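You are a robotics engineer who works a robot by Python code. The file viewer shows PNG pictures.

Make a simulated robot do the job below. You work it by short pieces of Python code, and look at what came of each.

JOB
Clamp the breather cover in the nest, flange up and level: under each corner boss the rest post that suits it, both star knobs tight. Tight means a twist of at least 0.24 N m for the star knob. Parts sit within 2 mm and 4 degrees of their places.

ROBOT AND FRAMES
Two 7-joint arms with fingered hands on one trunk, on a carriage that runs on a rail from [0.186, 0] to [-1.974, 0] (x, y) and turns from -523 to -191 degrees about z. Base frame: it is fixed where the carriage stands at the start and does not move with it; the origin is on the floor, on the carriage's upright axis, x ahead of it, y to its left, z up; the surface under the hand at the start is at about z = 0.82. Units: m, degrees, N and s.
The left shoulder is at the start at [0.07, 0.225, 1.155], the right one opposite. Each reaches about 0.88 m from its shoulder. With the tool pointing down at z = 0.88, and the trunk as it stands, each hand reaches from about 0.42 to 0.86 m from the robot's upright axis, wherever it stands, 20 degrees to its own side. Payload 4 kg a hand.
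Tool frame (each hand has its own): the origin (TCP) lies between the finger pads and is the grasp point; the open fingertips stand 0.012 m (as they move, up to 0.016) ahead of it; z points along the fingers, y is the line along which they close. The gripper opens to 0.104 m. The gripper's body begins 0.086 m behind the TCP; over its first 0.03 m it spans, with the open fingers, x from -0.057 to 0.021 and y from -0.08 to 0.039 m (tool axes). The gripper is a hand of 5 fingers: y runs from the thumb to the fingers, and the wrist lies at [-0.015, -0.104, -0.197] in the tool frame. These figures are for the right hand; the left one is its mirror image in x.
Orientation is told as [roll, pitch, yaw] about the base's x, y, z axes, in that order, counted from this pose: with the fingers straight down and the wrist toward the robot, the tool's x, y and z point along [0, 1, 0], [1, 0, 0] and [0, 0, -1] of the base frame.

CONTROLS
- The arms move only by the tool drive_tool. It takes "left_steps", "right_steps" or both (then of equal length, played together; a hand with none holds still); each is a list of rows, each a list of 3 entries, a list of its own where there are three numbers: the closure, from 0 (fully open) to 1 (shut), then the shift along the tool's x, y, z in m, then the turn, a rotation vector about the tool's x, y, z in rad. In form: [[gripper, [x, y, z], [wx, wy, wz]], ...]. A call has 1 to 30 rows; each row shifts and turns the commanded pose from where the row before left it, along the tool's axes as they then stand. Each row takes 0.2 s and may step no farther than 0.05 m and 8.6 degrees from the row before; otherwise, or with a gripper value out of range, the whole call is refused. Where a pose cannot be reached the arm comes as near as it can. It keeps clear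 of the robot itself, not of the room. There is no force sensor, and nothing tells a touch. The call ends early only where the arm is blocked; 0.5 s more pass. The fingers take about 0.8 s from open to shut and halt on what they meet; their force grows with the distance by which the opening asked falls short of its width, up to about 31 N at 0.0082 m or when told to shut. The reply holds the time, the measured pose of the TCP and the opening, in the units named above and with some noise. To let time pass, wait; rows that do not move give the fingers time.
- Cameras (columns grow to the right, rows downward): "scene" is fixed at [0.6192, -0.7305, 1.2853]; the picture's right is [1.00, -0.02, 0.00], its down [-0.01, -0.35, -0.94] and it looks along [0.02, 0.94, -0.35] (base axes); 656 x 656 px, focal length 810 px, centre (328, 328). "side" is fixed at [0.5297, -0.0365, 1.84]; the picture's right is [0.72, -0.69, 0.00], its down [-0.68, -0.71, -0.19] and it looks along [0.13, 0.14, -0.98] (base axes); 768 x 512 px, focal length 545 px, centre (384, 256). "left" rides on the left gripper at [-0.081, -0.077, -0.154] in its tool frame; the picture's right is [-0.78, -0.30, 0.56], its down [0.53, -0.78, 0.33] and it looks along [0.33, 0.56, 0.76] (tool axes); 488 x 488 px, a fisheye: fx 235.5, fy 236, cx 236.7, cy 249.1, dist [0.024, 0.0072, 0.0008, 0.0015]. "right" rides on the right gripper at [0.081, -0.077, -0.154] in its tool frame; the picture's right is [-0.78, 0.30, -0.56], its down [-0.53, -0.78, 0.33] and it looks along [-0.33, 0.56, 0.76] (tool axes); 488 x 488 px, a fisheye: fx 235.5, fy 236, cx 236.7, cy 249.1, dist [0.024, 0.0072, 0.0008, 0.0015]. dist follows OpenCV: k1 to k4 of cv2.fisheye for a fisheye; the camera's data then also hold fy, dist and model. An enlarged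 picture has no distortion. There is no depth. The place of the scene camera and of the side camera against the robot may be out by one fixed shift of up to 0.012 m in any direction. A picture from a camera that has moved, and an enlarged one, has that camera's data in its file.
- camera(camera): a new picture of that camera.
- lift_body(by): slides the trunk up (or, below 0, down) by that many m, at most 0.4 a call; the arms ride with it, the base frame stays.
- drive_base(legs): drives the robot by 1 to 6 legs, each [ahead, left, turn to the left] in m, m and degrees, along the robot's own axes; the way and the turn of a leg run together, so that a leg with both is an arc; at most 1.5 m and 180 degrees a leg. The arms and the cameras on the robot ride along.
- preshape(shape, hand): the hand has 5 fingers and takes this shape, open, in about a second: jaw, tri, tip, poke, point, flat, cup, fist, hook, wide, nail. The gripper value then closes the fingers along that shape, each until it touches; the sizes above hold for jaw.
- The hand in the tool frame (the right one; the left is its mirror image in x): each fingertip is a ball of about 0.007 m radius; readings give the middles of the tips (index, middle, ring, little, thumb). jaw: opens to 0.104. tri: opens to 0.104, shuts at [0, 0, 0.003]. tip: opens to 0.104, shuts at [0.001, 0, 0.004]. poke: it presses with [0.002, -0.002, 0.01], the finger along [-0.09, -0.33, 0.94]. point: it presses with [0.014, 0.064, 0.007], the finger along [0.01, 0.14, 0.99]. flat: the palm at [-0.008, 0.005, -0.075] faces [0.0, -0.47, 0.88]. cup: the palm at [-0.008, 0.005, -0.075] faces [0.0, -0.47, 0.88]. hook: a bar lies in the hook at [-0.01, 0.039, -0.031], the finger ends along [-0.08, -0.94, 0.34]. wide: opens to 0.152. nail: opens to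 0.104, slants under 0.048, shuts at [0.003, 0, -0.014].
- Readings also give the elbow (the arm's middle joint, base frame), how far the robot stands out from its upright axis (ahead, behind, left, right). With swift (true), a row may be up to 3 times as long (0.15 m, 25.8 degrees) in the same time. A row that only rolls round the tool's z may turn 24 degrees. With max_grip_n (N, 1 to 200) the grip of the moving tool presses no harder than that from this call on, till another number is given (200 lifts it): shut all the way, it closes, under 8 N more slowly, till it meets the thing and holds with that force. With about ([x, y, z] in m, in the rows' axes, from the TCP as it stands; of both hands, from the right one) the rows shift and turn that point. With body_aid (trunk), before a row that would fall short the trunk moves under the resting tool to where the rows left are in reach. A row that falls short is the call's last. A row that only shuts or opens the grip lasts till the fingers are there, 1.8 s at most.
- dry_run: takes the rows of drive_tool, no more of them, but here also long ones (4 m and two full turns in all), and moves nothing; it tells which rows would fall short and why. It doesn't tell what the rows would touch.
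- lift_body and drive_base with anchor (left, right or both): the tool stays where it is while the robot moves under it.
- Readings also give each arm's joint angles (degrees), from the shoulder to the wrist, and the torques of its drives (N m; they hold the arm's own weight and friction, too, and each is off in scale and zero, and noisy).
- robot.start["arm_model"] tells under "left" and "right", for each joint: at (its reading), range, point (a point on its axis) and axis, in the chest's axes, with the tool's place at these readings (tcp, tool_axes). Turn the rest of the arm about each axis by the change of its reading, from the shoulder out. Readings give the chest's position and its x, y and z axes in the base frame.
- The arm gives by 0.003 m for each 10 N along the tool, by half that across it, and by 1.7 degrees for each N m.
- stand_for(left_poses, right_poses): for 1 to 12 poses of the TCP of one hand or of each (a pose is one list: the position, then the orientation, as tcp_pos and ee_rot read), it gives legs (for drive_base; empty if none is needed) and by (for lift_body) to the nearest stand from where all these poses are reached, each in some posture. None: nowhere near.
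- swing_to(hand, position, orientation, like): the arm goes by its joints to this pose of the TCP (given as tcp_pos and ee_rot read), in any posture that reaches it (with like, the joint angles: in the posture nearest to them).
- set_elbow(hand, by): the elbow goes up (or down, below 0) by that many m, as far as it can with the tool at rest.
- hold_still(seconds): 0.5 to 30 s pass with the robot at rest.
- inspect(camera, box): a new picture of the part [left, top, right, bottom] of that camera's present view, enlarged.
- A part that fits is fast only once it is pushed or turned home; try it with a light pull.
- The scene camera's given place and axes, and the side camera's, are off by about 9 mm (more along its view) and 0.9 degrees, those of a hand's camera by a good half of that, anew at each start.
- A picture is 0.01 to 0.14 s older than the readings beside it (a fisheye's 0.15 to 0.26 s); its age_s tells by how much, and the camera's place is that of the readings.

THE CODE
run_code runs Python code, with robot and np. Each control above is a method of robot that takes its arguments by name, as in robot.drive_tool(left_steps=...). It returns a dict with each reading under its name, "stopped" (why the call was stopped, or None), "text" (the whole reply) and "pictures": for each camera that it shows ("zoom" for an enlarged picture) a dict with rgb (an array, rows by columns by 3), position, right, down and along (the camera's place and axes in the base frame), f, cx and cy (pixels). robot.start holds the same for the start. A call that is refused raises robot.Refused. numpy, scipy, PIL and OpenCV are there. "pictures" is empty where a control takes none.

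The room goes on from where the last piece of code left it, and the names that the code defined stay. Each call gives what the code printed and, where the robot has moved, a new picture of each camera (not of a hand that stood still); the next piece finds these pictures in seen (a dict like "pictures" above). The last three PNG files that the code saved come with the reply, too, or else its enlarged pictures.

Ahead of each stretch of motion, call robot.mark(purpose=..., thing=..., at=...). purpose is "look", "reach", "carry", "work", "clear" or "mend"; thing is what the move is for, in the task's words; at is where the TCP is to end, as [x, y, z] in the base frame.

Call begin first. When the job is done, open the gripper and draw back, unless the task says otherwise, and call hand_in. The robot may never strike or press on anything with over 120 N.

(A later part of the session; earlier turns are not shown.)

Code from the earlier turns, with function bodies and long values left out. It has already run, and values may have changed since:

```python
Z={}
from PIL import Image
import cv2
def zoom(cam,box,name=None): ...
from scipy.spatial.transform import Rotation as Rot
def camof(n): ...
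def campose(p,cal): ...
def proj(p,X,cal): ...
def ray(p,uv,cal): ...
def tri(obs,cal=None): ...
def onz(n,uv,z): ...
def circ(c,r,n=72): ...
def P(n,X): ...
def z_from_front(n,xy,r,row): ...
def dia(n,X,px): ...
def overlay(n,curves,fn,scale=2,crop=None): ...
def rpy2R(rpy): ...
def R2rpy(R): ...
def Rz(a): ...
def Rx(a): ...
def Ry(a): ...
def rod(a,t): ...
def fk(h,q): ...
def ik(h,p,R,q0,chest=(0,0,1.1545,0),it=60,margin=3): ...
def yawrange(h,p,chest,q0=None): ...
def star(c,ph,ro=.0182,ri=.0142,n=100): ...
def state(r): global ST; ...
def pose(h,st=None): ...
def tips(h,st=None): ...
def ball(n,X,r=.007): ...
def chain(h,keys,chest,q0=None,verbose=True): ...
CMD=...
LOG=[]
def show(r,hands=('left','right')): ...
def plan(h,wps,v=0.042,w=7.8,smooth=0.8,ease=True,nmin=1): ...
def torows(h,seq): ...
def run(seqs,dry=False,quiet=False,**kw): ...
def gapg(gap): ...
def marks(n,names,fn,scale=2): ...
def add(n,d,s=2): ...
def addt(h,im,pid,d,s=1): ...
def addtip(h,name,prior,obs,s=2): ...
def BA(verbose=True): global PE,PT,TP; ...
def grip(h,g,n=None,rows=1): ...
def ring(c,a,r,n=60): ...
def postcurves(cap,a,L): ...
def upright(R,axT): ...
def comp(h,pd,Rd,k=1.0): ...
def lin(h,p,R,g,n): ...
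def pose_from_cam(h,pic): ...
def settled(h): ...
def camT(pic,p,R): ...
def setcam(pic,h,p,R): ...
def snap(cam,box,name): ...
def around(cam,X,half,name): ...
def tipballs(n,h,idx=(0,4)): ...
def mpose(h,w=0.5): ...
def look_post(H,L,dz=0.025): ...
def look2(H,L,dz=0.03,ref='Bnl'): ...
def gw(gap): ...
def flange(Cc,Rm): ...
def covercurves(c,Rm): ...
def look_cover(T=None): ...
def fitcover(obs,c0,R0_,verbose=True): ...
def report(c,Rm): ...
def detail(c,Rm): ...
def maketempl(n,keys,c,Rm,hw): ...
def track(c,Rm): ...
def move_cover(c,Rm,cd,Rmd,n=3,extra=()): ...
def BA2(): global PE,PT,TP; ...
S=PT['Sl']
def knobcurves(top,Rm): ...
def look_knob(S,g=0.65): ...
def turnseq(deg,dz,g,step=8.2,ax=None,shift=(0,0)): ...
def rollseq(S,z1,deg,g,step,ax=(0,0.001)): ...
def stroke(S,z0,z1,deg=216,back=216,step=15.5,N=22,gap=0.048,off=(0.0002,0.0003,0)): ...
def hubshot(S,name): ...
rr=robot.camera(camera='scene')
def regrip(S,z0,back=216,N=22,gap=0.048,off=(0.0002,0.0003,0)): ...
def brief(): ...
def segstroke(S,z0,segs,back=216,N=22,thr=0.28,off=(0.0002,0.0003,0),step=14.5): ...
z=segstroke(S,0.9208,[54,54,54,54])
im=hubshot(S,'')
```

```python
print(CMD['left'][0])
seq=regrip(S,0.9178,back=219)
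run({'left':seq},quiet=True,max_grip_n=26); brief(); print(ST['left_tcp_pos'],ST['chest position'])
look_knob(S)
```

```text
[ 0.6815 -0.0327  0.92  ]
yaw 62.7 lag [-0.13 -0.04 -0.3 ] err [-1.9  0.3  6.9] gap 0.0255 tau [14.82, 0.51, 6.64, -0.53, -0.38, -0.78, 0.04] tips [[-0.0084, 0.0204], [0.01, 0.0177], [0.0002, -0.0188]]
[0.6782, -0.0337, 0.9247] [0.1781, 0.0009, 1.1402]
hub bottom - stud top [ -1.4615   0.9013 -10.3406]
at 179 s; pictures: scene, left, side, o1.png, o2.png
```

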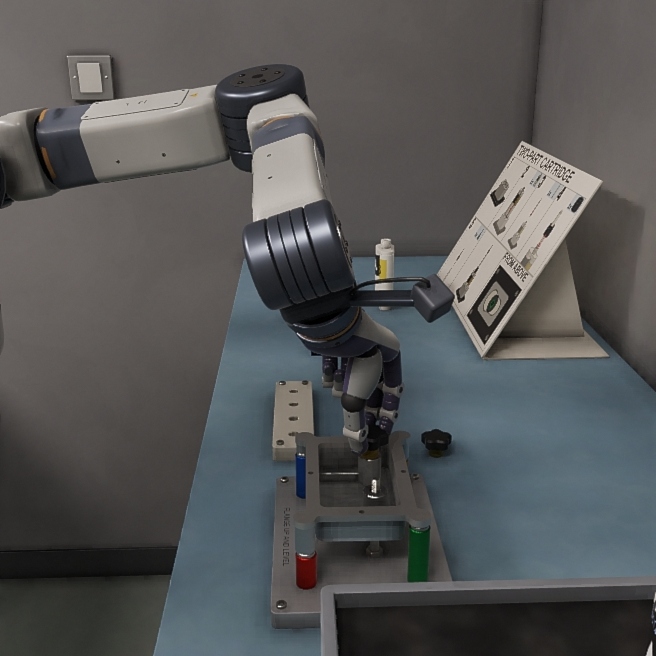

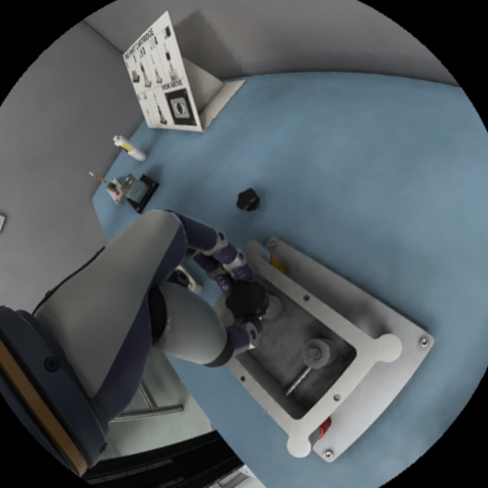

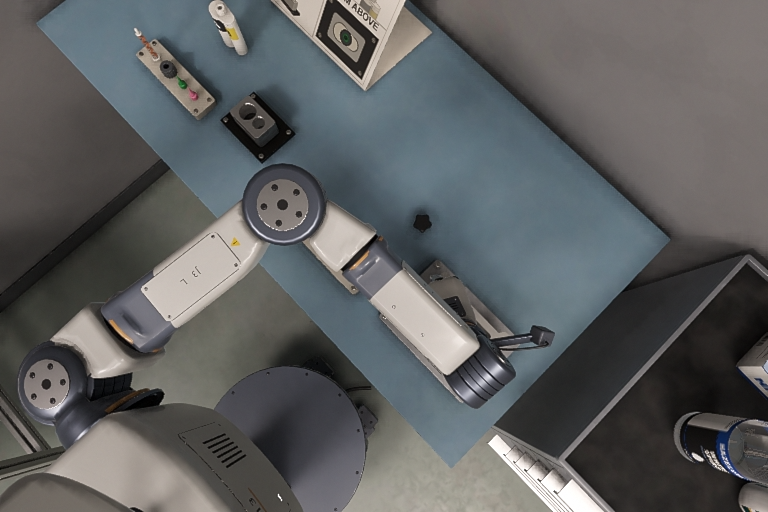

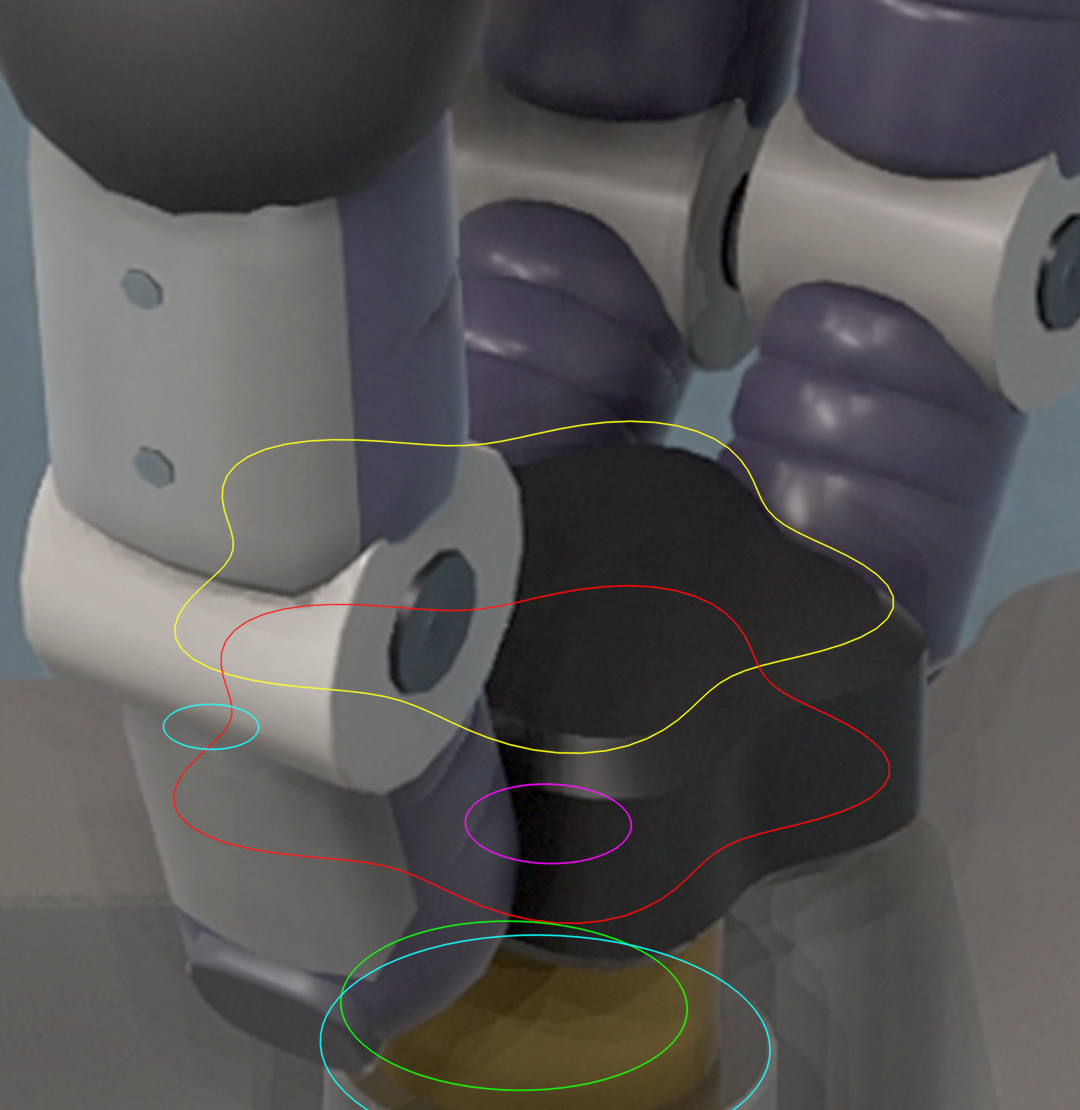

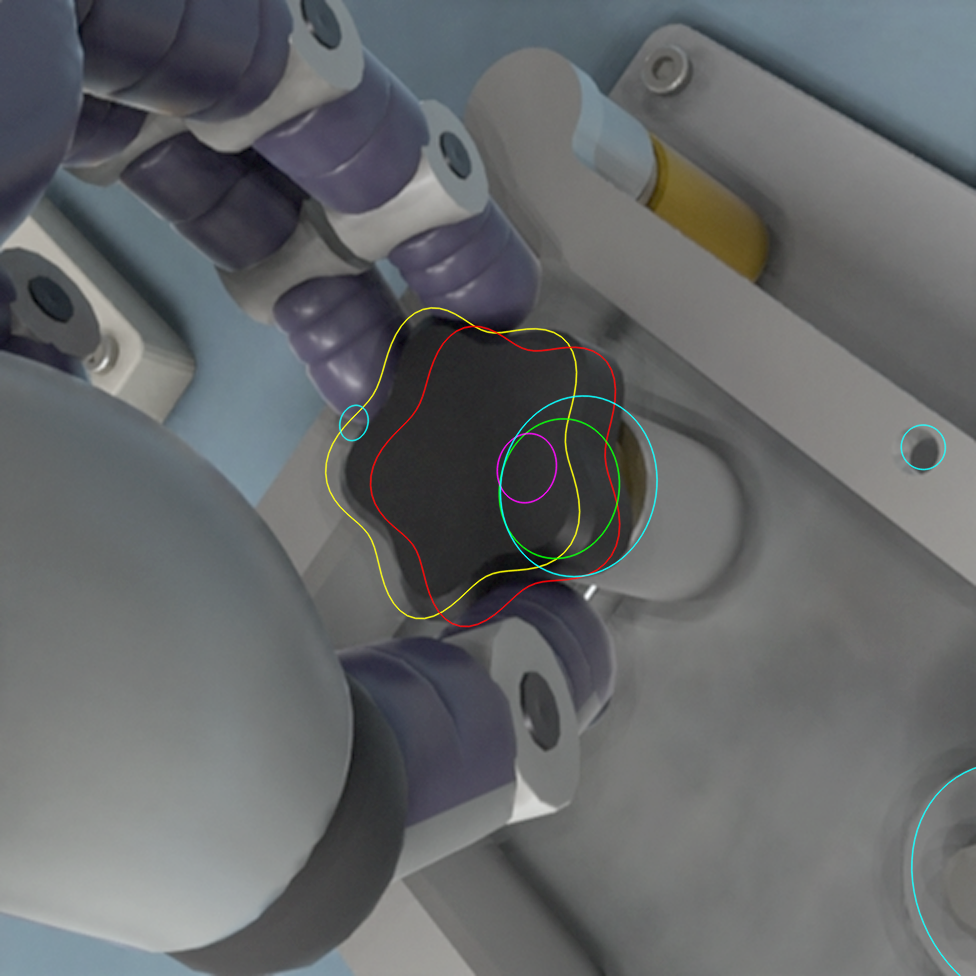

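```python
CMD['left'][0]=CMD['left'][0]+np.array([-0.0019,0.0004,0.0052])
p,R,g=CMD['left']; ax=(R.T@(S-p))[:2]; print(p,ax)
def tighten(S,ax,segs,N,thr=0.28,step=12):
    done=0
    for d in segs:
        zz=CMD['left'][0][2]-0.00125*d/360
        run({'left':rollseq(S,zz,-d,1.0,step,ax=ax)},quiet=True,max_grip_n=N); done+=d
        t7,lag=brief()
        if abs(t7)>thr or lag<-5 or lag>0.5: print('load at',done); break
tighten(S,ax*0.7,[36,36,36,36,36,36],26)
im=hubshot(S,''); Image.fromarray(im).save('h1.png'); look_knob(S)
```

```text
[ 0.6782 -0.0336  0.923 ] [-0.0018  0.0011]
yaw 27.0 lag [ 0.13 -0.04  0.  ] err [-0.7  1.6  2.9] gap 0.022 tau [14.35, 0.95, 7.33, -0.54, -0.92, -0.08, 0.0] tips [[-0.0084, 0.0207], [0.0089, 0.017], [-0.0023, -0.0192]]
yaw -9.0 lag [ 0.1  -0.02 -0.  ] err [-0.5  2.4  2.1] gap 0.022 tau [14.42, -0.71, 8.09, 0.1, -0.72, 1.04, -0.15] tips [[-0.0084, 0.0207], [0.0089, 0.017], [-0.0023, -0.0192]]
yaw -44.8 lag [ 0.   -0.28  0.2 ] err [2.2 2.8 2.4] gap 0.0219 tau [13.41, -2.41, 8.92, 0.99, 0.03, 2.22, -0.14] tips [[-0.0084, 0.0207], [0.0096, 0.0162], [-0.0015, -0.0195]]
yaw -80.8 lag [-0.27 -0.85  0.2 ] err [ 7.8 -3.   2.5] gap 0.0158 tau [12.63, -1.48, 6.35, 4.06, 1.92, -2.03, 0.26] tips [[-0.0083, 0.0156], [0.0096, 0.0101], [0.0082, 0.0023]]
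yaw -116.8 lag [-0.81 -0.49  0.2 ] err [ 5.3 -9.7  6. ] gap 0.0027 tau [14.33, 6.82, 2.76, 0.91, -0.24, -5.18, 0.26] tips [[-0.0063, 0.0118], [0.0072, 0.0099], [0.0058, 0.0062]]
yaw -153.1 lag [-0.81  0.04 -0.1 ] err [-8.2 -9.1  5.7] gap 0.0 tau [18.0, 9.66, 3.57, -3.44, -2.94, -1.45, -0.17] tips [[-0.0149, 0.008], [0.0077, 0.0106], [0.0038, 0.0074]]
hub near edge v 467.5 -> z 0.9009
hub bottom - stud top [ -8.2495 -10.8501  -7.1265]
at 185 s; pictures: scene, left, side, h1.png, o1.png, o2.png
```

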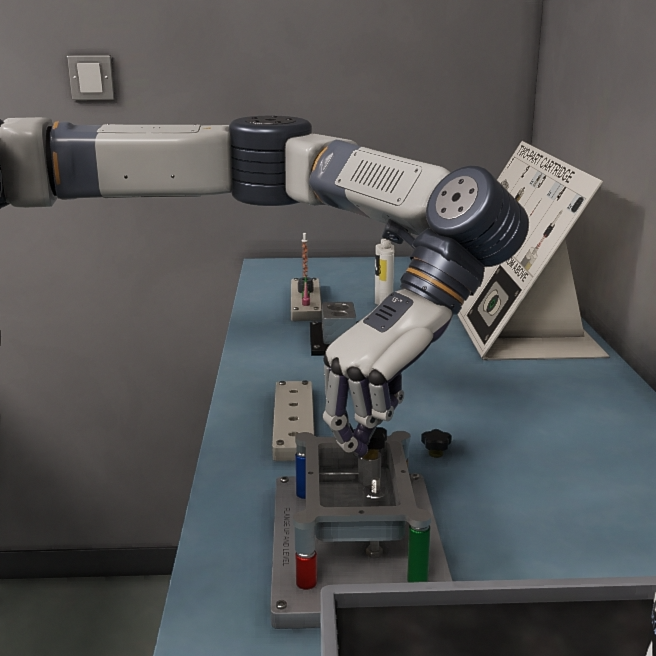

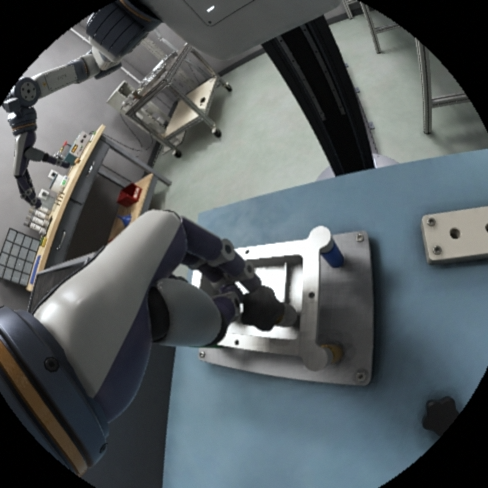

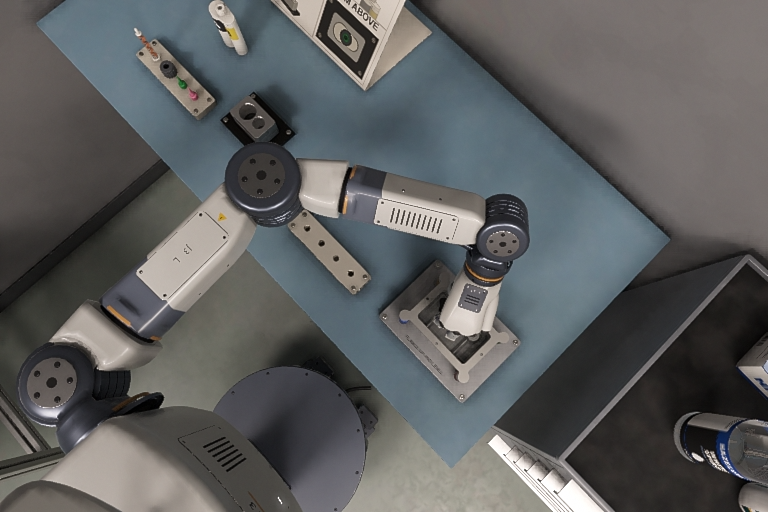

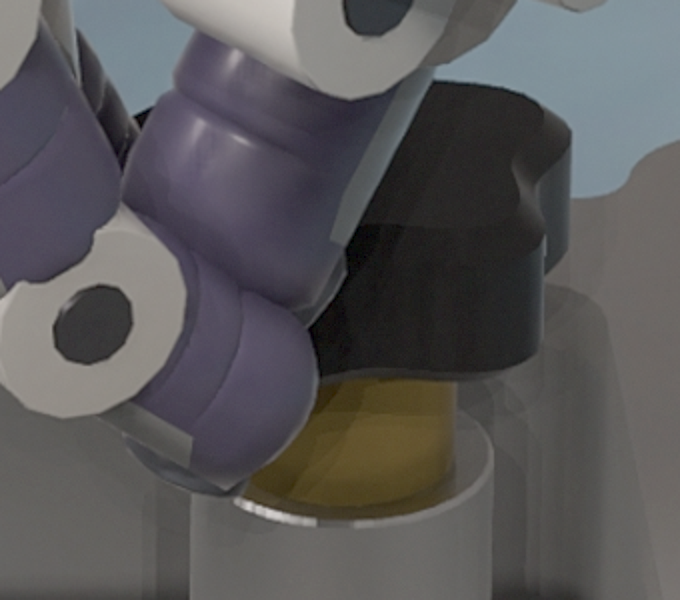

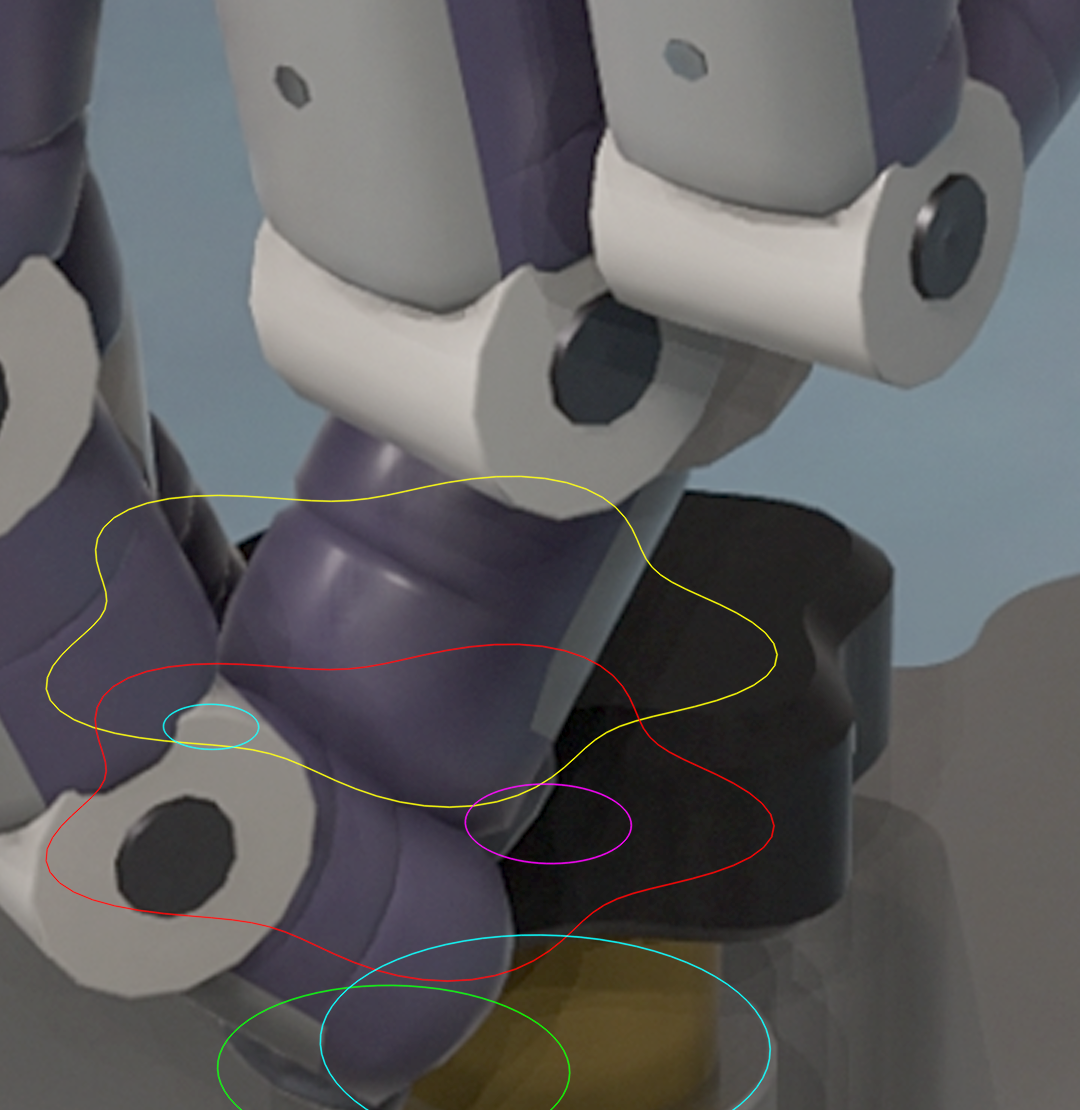

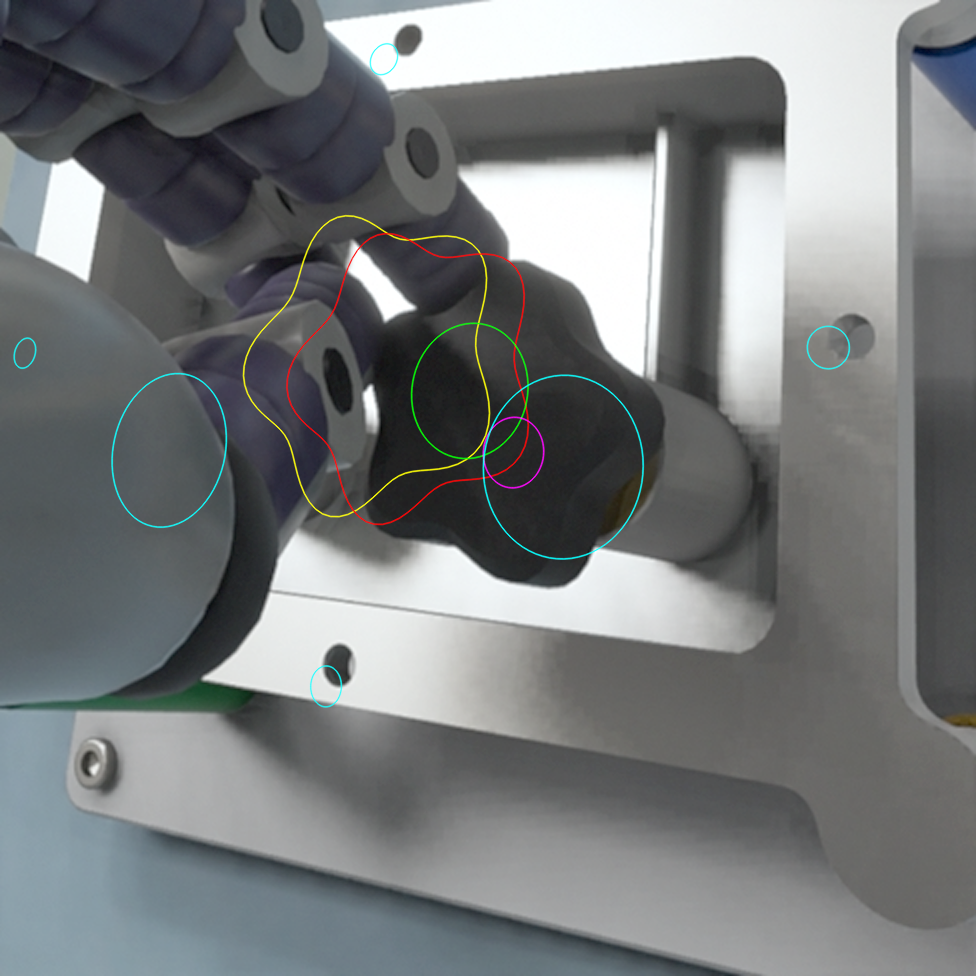

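```python
print(ST['left_fingertips'],ST['left_tcp_pos'])
p,R,g=CMD['left']
robot.mark(purpose='mend',thing='star knob',at=[0.675,-0.040,0.945])
p1=p+[-0.0045,-0.005,0.001]
seq=[(p1,R,1.0),(p1+[-0.001,-0.001,0.006],R,1.0),(p1+[-0.001,-0.001,0.014],R,1.0),(p1+[0,0,0.019],R,1.0),(p1+[0.002,0.002,0.021],R,0.8)]
run({'left':seq},max_grip_n=10)
im=hubshot(S,''); Image.fromarray(im).save('h1.png'); look_knob(S)
```

```text
[[-0.0149, 0.008, 0.0039], [0.0077, 0.0106, 0.007], [0.0249, -0.0039, -0.0647], [0.037, -0.0063, -0.0702], [0.0038, 0.0074, -0.0045]] [0.6735, -0.0433, 0.9279]
t 187.0 stopped None
left [ 0.6799 -0.037   0.9478] [0.1, -0.1, -153.4] gap 0.0157 | err mm [0.7 0.2 3.6] deg [-0.13  0.04 -0.4 ]
  q [91.0, 8.1, -90.9, 64.9, 128.1, -93.6, -95.4] tau [16.91, -0.55, 6.91, 0.38, 0.7, -0.17, 0.03] elbow [0.5899, 0.2556, 1.1446]
  tips [[-0.0089, 0.0166, 0.0048], [0.0092, 0.0171, 0.0031], [0.0249, -0.0066, -0.0589], [0.036, -0.0088, -0.0653], [0.0002, -0.0174, 0.0027]]
hub near edge v 466.5 -> z 0.9011
hub bottom - stud top [-1.8545 -4.2848 12.7643]
at 187 s; pictures: scene, right, left, side, h1.png, o1.png, o2.png
```

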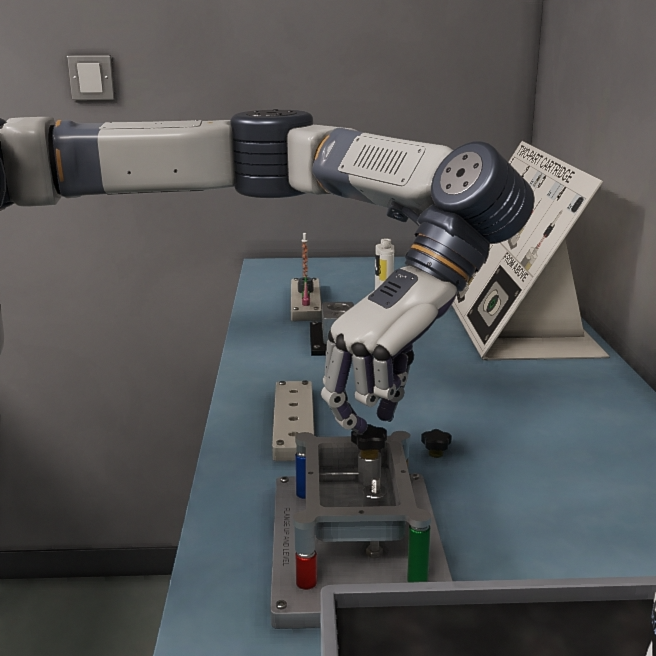

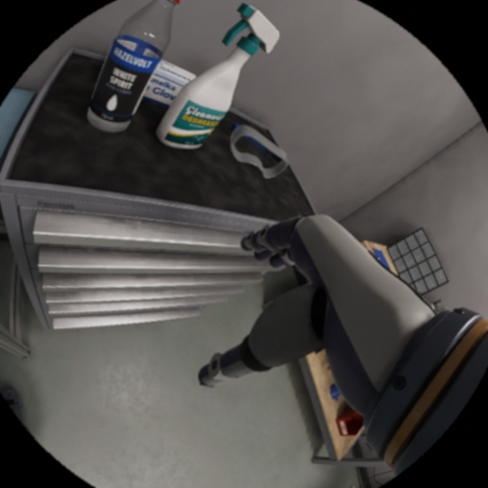

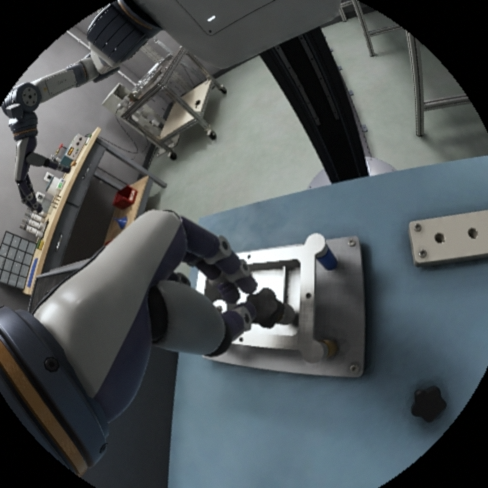

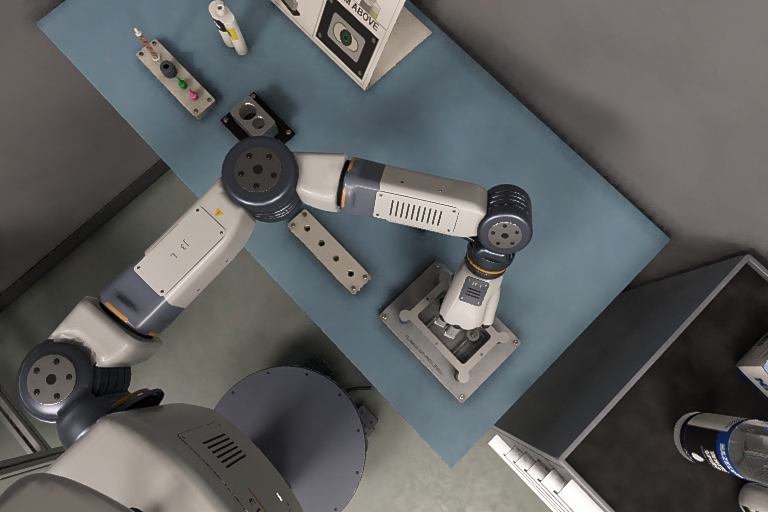

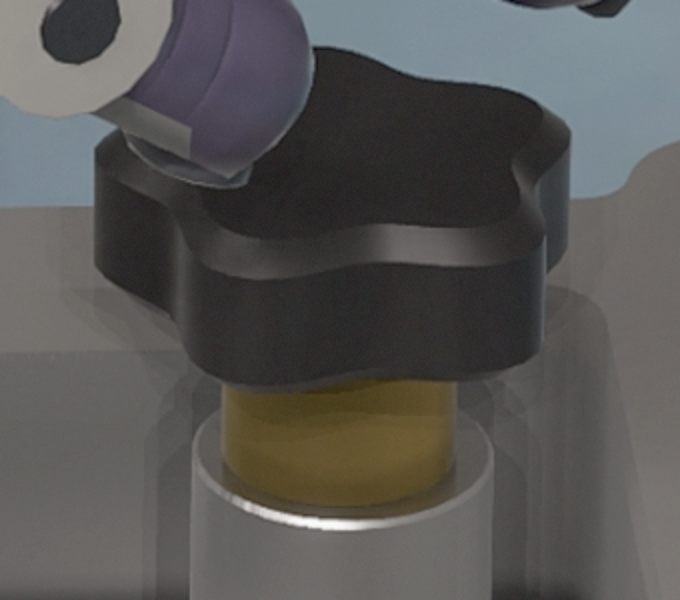

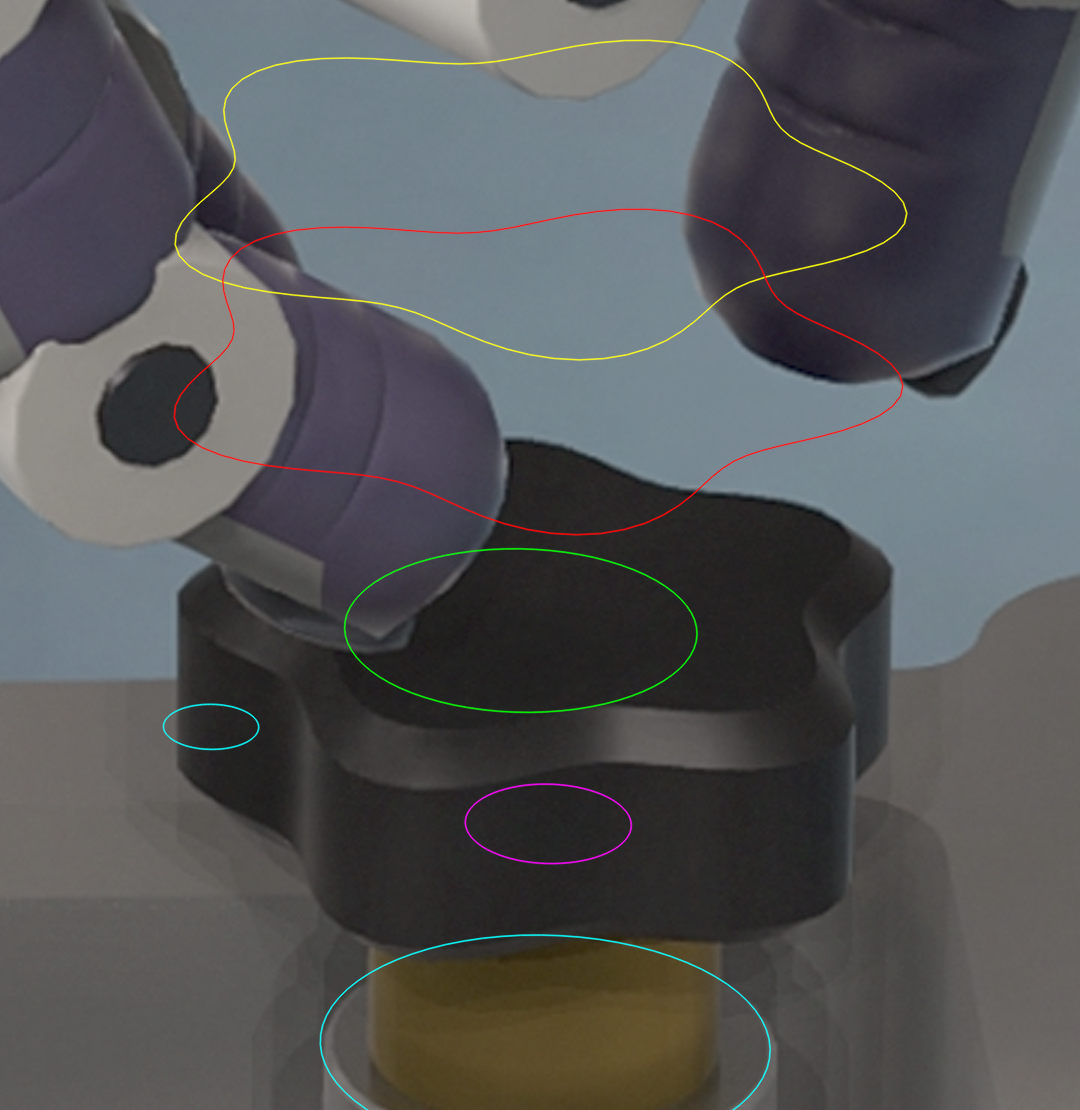

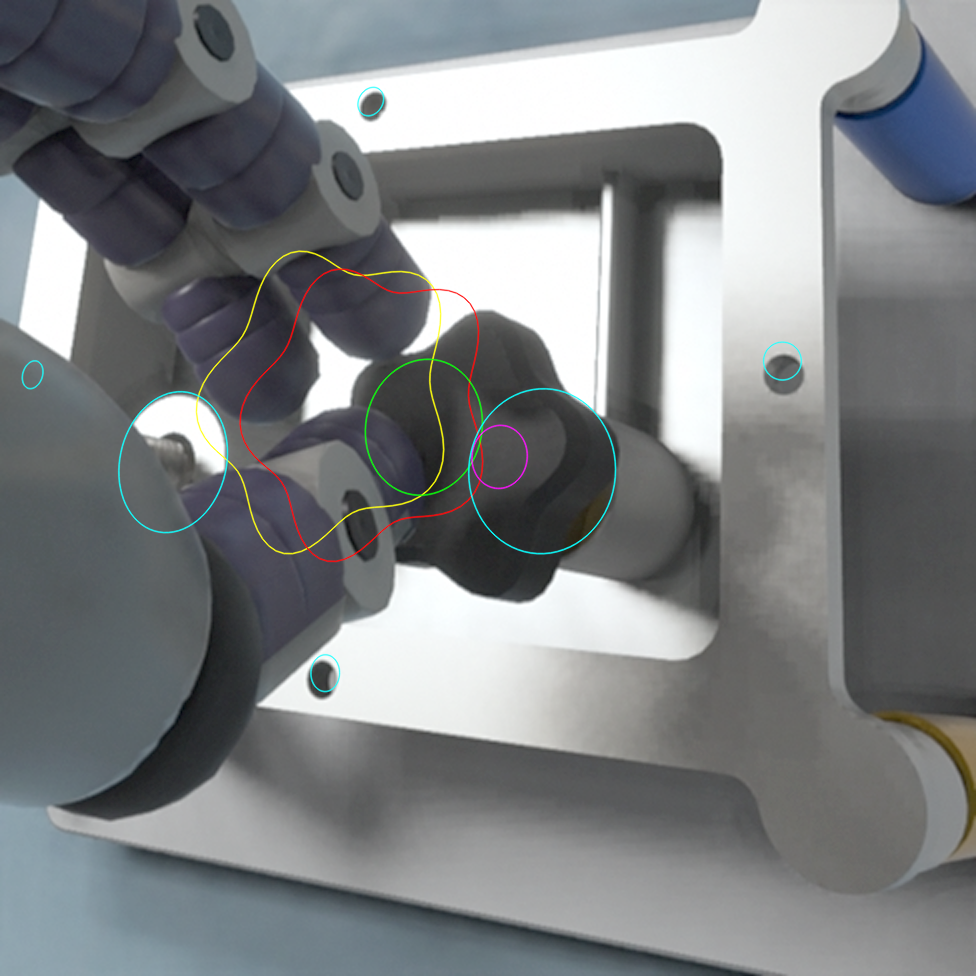

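```python
def knobmask(n,top,ph,sc=2):
    H_,W=Z[n]['rgb'].shape[:2]; m=np.zeros((H_*sc,W*sc),np.uint8)
    for dz,dr in [(0,-.002),(-.001,-.001)]+[(-z_,0) for z_ in np.linspace(.002,.011,19)]:
        uv=P(n,star(top+[0,0,dz],ph,.018+dr,.014+dr))*sc
        cv2.fillPoly(m,[np.round(uv*16).astype(np.int32)],255,cv2.LINE_8,4)
    return m>0
def knobphase(S,ztop,name='sc_k',fn='h1.png',shot=True):
    if shot: around('scene',S+[0,0,.006],50,name)
    im=cv2.resize(Z[name]['rgb'],None,fx=2,fy=2,interpolation=cv2.INTER_CUBIC).astype(float)
    g=im.mean(2); sat=im.max(2)-im.min(2)
    dark=(g<34)&(im[...,2]-im[...,1]<4)&(im[...,0]-im[...,2]<9); purple=(im[...,2]-im[...,1]>=4)&(im[...,0]>=im[...,1]-1)
    wgt=np.where(dark,1.0,np.where(purple,0.0,-1.0))
    top=np.r_[S[:2],ztop]
    f=lambda ph,dx,dz:-wgt[knobmask(name,top+[dx,0,dz],ph)].sum()
    phs=np.arange(0,72,3.); sc_=[f(a,0,0) for a in phs]; a=phs[int(np.argmin(sc_))]
    from scipy.optimize import minimize
    o=minimize(lambda x:f(x[0],x[1]*1e-3,x[2]*1e-3),[a,0,0],method='Nelder-Mead',options=dict(initial_simplex=np.array([[a,0,0],[a+2,0,0],[a,.3,0],[a,0,.3]]),xatol=.05,fatol=2))
    ph,dx,dz=o.x; t=top+[dx*1e-3,0,dz*1e-3]; print('phase %.1f dx %.2f ztop %.4f'%(ph%72,dx,t[2]))
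    u=P(name,np.array([S]))[0].astype(int)
    overlay(name,[(star(t+[0,0,-.002],ph,.018,.014),(255,255,0)),(star(t+[0,0,-.011],ph,.018,.014),(255,0,0))],fn,scale=2,crop=[u[0]-170,u[1]-170,u[0]+170,u[1]+130])
    Image.open(fn).point(lambda v:int(255*(v/255)**0.6)).save(fn)
    return ph%72
ph1=knobphase(S,0.9262)
print(robot.start['arm_model']['left'])
```

```text
phase 22.7 dx -0.09 ztop 0.9256
{'at': [77.46, 41.3, -37.0, 102.02, 56.95, -109.3, 37.86], 'range': [[-66.0, 170.0], [-23.0, 147.0], [-147.0, 147.0], [2.0, 144.0], [-164.0, 164.0], [-115.0, 115.0], [-172.0, 172.0]], 'point': [[0.07, 0.155, 0.0], [0.07, 0.225, 0.0], [0.1448, 0.2923, -0.0166], [0.3305, 0.4403, -0.0416], [0.3878, 0.392, 0.031], [0.474, 0.2659, 0.186], [0.5071, 0.2659, 0.1421]], 'axis': [[0.0, -1.0, 0.0], [0.2171, 0.0, 0.9761], [-0.7334, -0.66, 0.1631], [0.3838, -0.6, -0.7019], [-0.3961, 0.5797, -0.7121], [-0.4899, -0.7893, -0.3701], [-0.602, -0.0007, 0.7985]], 'slides': [False, False, False, False, False, False, False], 'tcp': [0.5785, 0.251, -0.0113], 'tool_axes': [[-0.0002, 1.0, 0.0007], [1.0, 0.0002, 0.0003], [0.0003, 0.0007, -1.0]]}
at 187 s; pictures: h1.png
```

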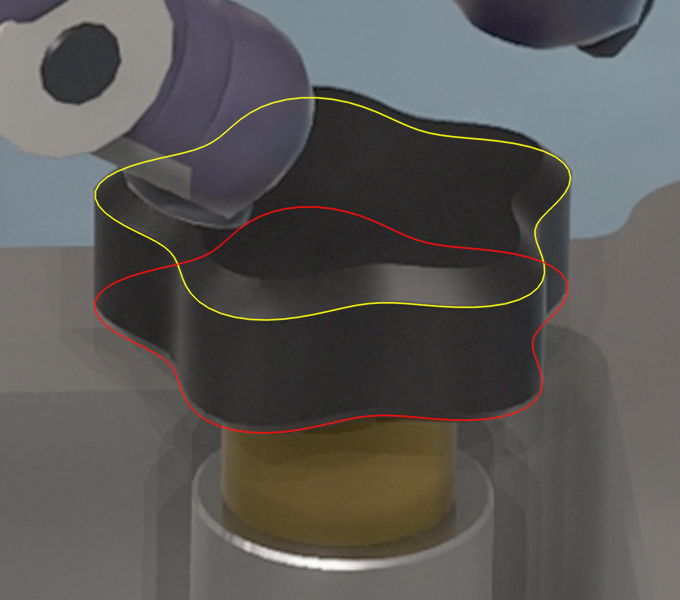

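```python
def jac(q,chest,pt):
    pp,RR,pts,axs=fk('left',np.array(q,float)); 
    return np.array([np.r_[np.cross(a,pt-chest-np.array(o)),a] for o,a in zip(pts,axs)])   # 7x6
SIG=np.array([0.8,0.8,0.7,0.45,0.35,0.4,0.06])
def wrench(st,base,pt,sig=SIG):
    J=jac(st['left_joint angles'],np.array(st['chest position']),pt); d=np.array(st['left_joint torques'])-base
    pri=np.array([30,30,30,.15,.15,3.]); A=np.vstack([J/sig[:,None],np.diag(1/pri)]); b=np.r_[d/sig,np.zeros(6)]
    w=np.linalg.lstsq(A,b,rcond=None)[0]; C=np.linalg.inv(A.T@A)
    return w,np.sqrt(np.diag(C))
L=[s for s in LOG if s['clock']>116]
free=[s for s in L if s['clock']<180 or s['clock']>186]
ya=np.array([s['left_ee_rot'][2] for s in free]); T=np.array([s['left_joint torques'] for s in free])
Bf=lambda y:np.c_[np.ones_like(y),np.cos(np.radians(y)),np.sin(np.radians(y)),np.cos(np.radians(2*y)),np.sin(np.radians(2*y))]
co=np.linalg.solve(Bf(ya).T@Bf(ya)+np.diag([0,.01,.01,.3,.3]),Bf(ya).T@T); print('resid',(T-Bf(ya)@co).std(0).round(2))
for s in L:
    if s['clock']>160:
        y=np.array([s['left_ee_rot'][2]]); w,sd=wrench(s,(Bf(y)@co)[0],np.r_[S[:2],0.92]); print(s['clock'],y,w.round(2),sd.round(2))
```

```text
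resid [0.79 0.6  0.62 0.32 0.25 0.41 0.04]
161.2 [-48.1] [-0.3   1.73  2.87 -0.   -0.01  0.02] [1.24 1.72 1.69 0.15 0.15 0.12]
162.5 [-102.1] [ 0.62 -0.34  1.86  0.   -0.01  0.02] [1.03 1.55 1.41 0.15 0.15 0.12]
163.8 [-156.1] [ 0.16 -0.54  1.67  0.02 -0.    0.  ] [1.16 1.33 1.37 0.14 0.15 0.12]
169.7 [5.6] [-1.42 -0.54  0.35  0.01  0.01  0.02] [1.31 1.34 1.71 0.15 0.14 0.13]
171.3 [-48.4] [-1.59  0.92 -0.72  0.    0.01 -0.03] [1.24 1.71 1.69 0.15 0.15 0.13]
172.5 [-102.4] [-1.05  0.32 -1.55 -0.    0.02 -0.05] [1.02 1.54 1.42 0.15 0.15 0.12]
173.7 [-156.2] [-2.48  2.44  0.76  0.    0.02 -0.08] [1.15 1.32 1.37 0.14 0.14 0.12]
178.8 [62.7] [-0.19 -0.57  0.26  0.   -0.02  0.07] [1.31 1.33 1.62 0.15 0.14 0.13]
179.9 [27.] [ 1.33  0.73 -0.06 -0.01 -0.01 -0.03] [1.32 1.29 1.68 0.15 0.14 0.13]
181.0 [-9.] [ 0.18 -0.1   0.33  0.02 -0.01 -0.21] [1.29 1.44 1.71 0.15 0.15 0.13]
182.1 [-44.8] [ 0.35 -4.03 -1.63 -0.01  0.02 -0.41] [1.25 1.7  1.69 0.15 0.15 0.13]
183.1 [-80.8] [-9.61  7.26  0.22  0.04  0.03 -0.  ] [1.09 1.65 1.54 0.15 0.15 0.13]
184.3 [-116.8] [-5.73 21.93 -1.03  0.    0.   -0.18] [1.01 1.44 1.37 0.14 0.15 0.13]
185.4 [-153.1] [11.39 12.06 -3.94 -0.07 -0.02 -0.15] [1.11 1.32 1.38 0.14 0.15 0.13]
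187.0 [-153.4] [ 0.52 -2.44 -1.26  0.01 -0.    0.16] [1.06 1.25 1.37 0.14 0.15 0.13]
at 187 s; pictures: none, as the robot has not moved
```

```python
p,R,g=CMD['left']; print(p,ST['left_tcp_pos'])
CMD['left'][0]=p+np.array([0.0003,0.0,0.0015])   # follow the readings
Rg=rpy2R([0,0,-47.5]); go=gapg(0.048)
tgt=np.r_[S[:2],0.9205]-Rg@[0,0.0008,0]
robot.mark(purpose='reach',thing='star knob',at=[float(x) for x in tgt])
s1=rollseq(S,0.941,R2rpy(Rg)[2]-R2rpy(R)[2],go,21.5,ax=(0,0.0008))
keep=list(CMD['left']); CMD['left']=list(s1[-1]); s2=[(tgt+[0,0,dz],Rg,go) for dz in (0.011,0.004,0.0)]; CMD['left']=keep
run({'left':s1+s2},max_grip_n=31)
around('left',S+[0,0,.01],65,'l_t'); t=np.r_[S[:2],0.9256]
p,R=pose('left')
overlay('l_t',[(star(t+[0,0,-.002],ph1,.018,.014),(255,255,0)),(star(t+[0,0,-.011],ph1,.018,.014),(255,0,0))],'o2.png',scale=2)
print('knob top in tool',(R.T@(t-p)*1000).round(1)); knobphase(S,0.9256)
```

```text
[ 0.6792 -0.0372  0.9442] [0.6799, -0.037, 0.9478]
t 189.9 stopped None
left [ 0.6805 -0.0329  0.9205] [-0.3, 0.2, -47.7] gap 0.0475 | err mm [ 0.6 -0.1  0. ] deg [-0.05  0.36 -0.2 ]
  q [108.3, 24.0, -115.0, 110.3, 70.4, -40.2, 51.4] tau [13.85, -0.43, 7.28, -0.9, -0.34, 0.68, 0.02] elbow [0.5533, 0.35, 1.2328]
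  tips [[-0.0084, 0.0318, 0.0036], [0.0089, 0.0318, 0.0041], [0.0249, -0.0072, -0.0552], [0.0368, -0.0093, -0.0628], [-0.0001, -0.032, 0.0026]]
knob top in tool [-0.4  0.3 -5.1]
phase 22.6 dx 0.05 ztop 0.9256
at 190 s; pictures: scene, left, side, o2.png, h1.png
```

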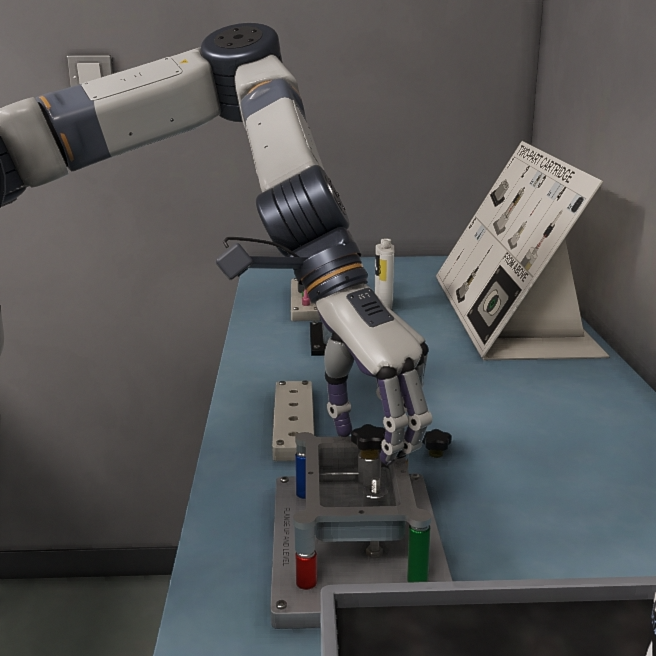

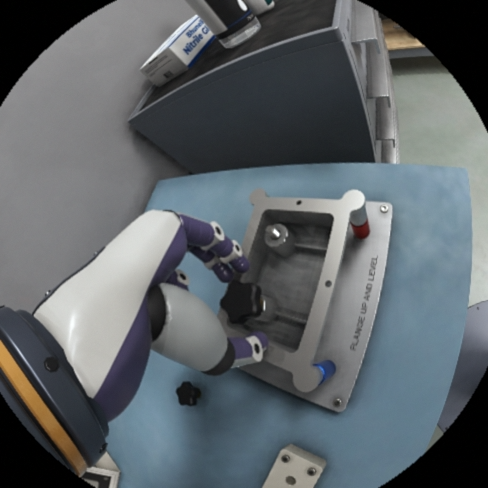

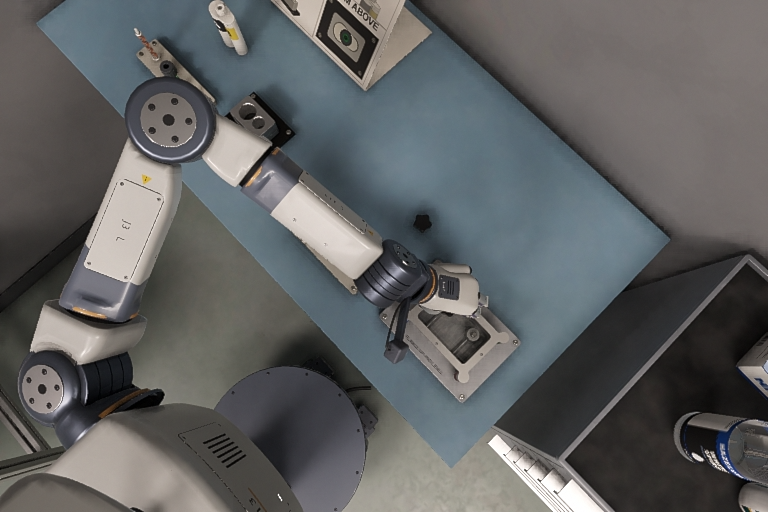

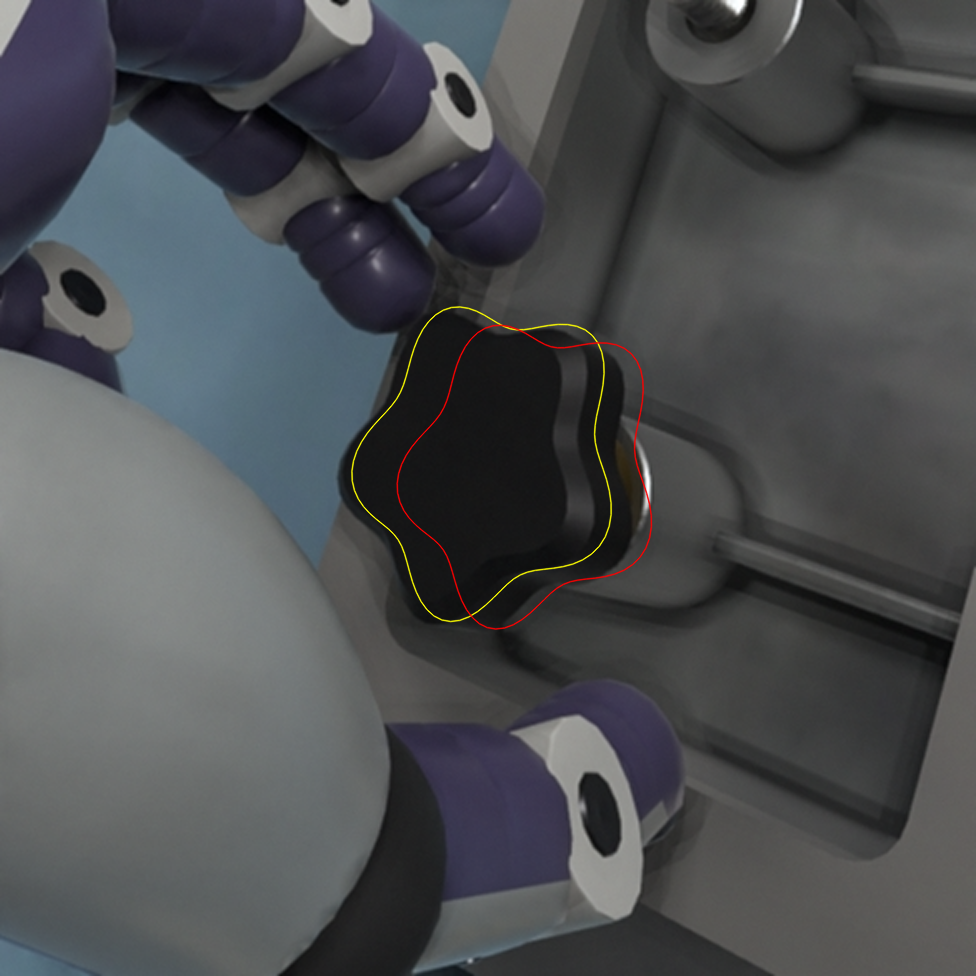

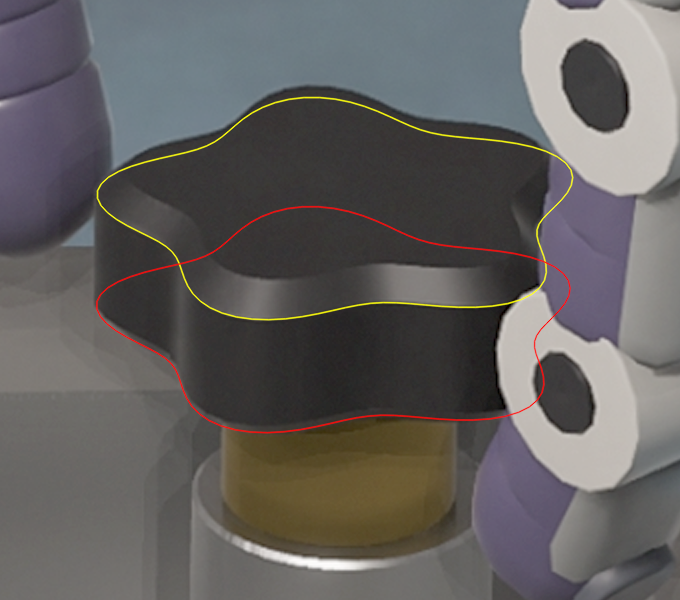

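```python
def sample(n=2):
    Ts=[ST['left_joint torques']];Ps=[ST['left_tcp_pos']];Ys=[ST['left_ee_rot'][2]]
    for i in range(n):
        r=robot.hold_still(seconds=0.5); state(r); Ts.append(ST['left_joint torques']);Ps.append(ST['left_tcp_pos']);Ys.append(ST['left_ee_rot'][2])
    return np.array(Ts),np.mean(Ps,0),np.mean(Ys)
p,R,g=CMD['left']; p1=p+[0,0,0.0012]
robot.mark(purpose='work',thing='star knob',at=[float(x) for x in p1])
run({'left':[(p1,R,gapg(0.038)),(p1,R,1.0)]},quiet=True,max_grip_n=31); brief()
T0,P0,Y0=sample(2); print(T0,P0,Y0); base=T0.mean(0); knobphase(S,0.9256)
def twist(S,d,base,ax=(0,0.0008)):
    p,R,g=CMD['left']; c=p+R@np.r_[ax,0]
    run({'left':rollseq(c,p[2],-d,1.0,5,ax=ax)},quiet=True); brief()
    T1,P1,Y1=sample(1); st=dict(ST); st['left_joint torques']=T1.mean(0)
    w,sd=wrench(st,base,np.r_[S[:2],0.92]); print('  dtau',(T1.mean(0)-base).round(2),'wrench',w.round(2),'dP',((P1-CMD['left'][0])*1000).round(1)); return w,knobphase(S,0.9256)
w,ph=twist(S,6,base)
```

```text
yaw -47.7 lag [-0.05  0.36 -0.2 ] err [-0.5 -0.2 -0.3] gap 0.0249 tau [14.34, 0.61, 7.82, -0.79, -0.43, 0.75, 0.03] tips [[-0.0088, 0.0189], [0.0084, 0.0189], [0.0007, -0.019]]
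[[14.34  0.61  7.82 -0.79 -0.43  0.75  0.03]
 [14.88 -0.14  7.9  -0.79 -0.25  0.82  0.04]
 [14.55 -0.78  7.92 -0.61 -0.3   0.9   0.  ]] [ 0.6797 -0.0328  0.9215] -47.666666666666664
phase 53.0 dx -6.06 ztop 0.9271
yaw -53.3 lag [0.08 0.06 0.2 ] err [0.7 0.1 0.9] gap 0.0209 tau [13.99, -0.87, 8.55, -0.33, -0.05, 1.73, -0.05] tips [[-0.0108, 0.0186], [0.0092, 0.0185], [-0.0029, -0.0188]]
  dtau [-0.69 -0.87  0.66  0.41  0.24  0.86 -0.04] wrench [ 0.08 -3.17 -1.03 -0.03  0.02 -0.18] dP [0.7 0.1 0.9]
phase 55.4 dx -7.33 ztop 0.9272
at 194 s; pictures: scene, left, side, h1.png
```

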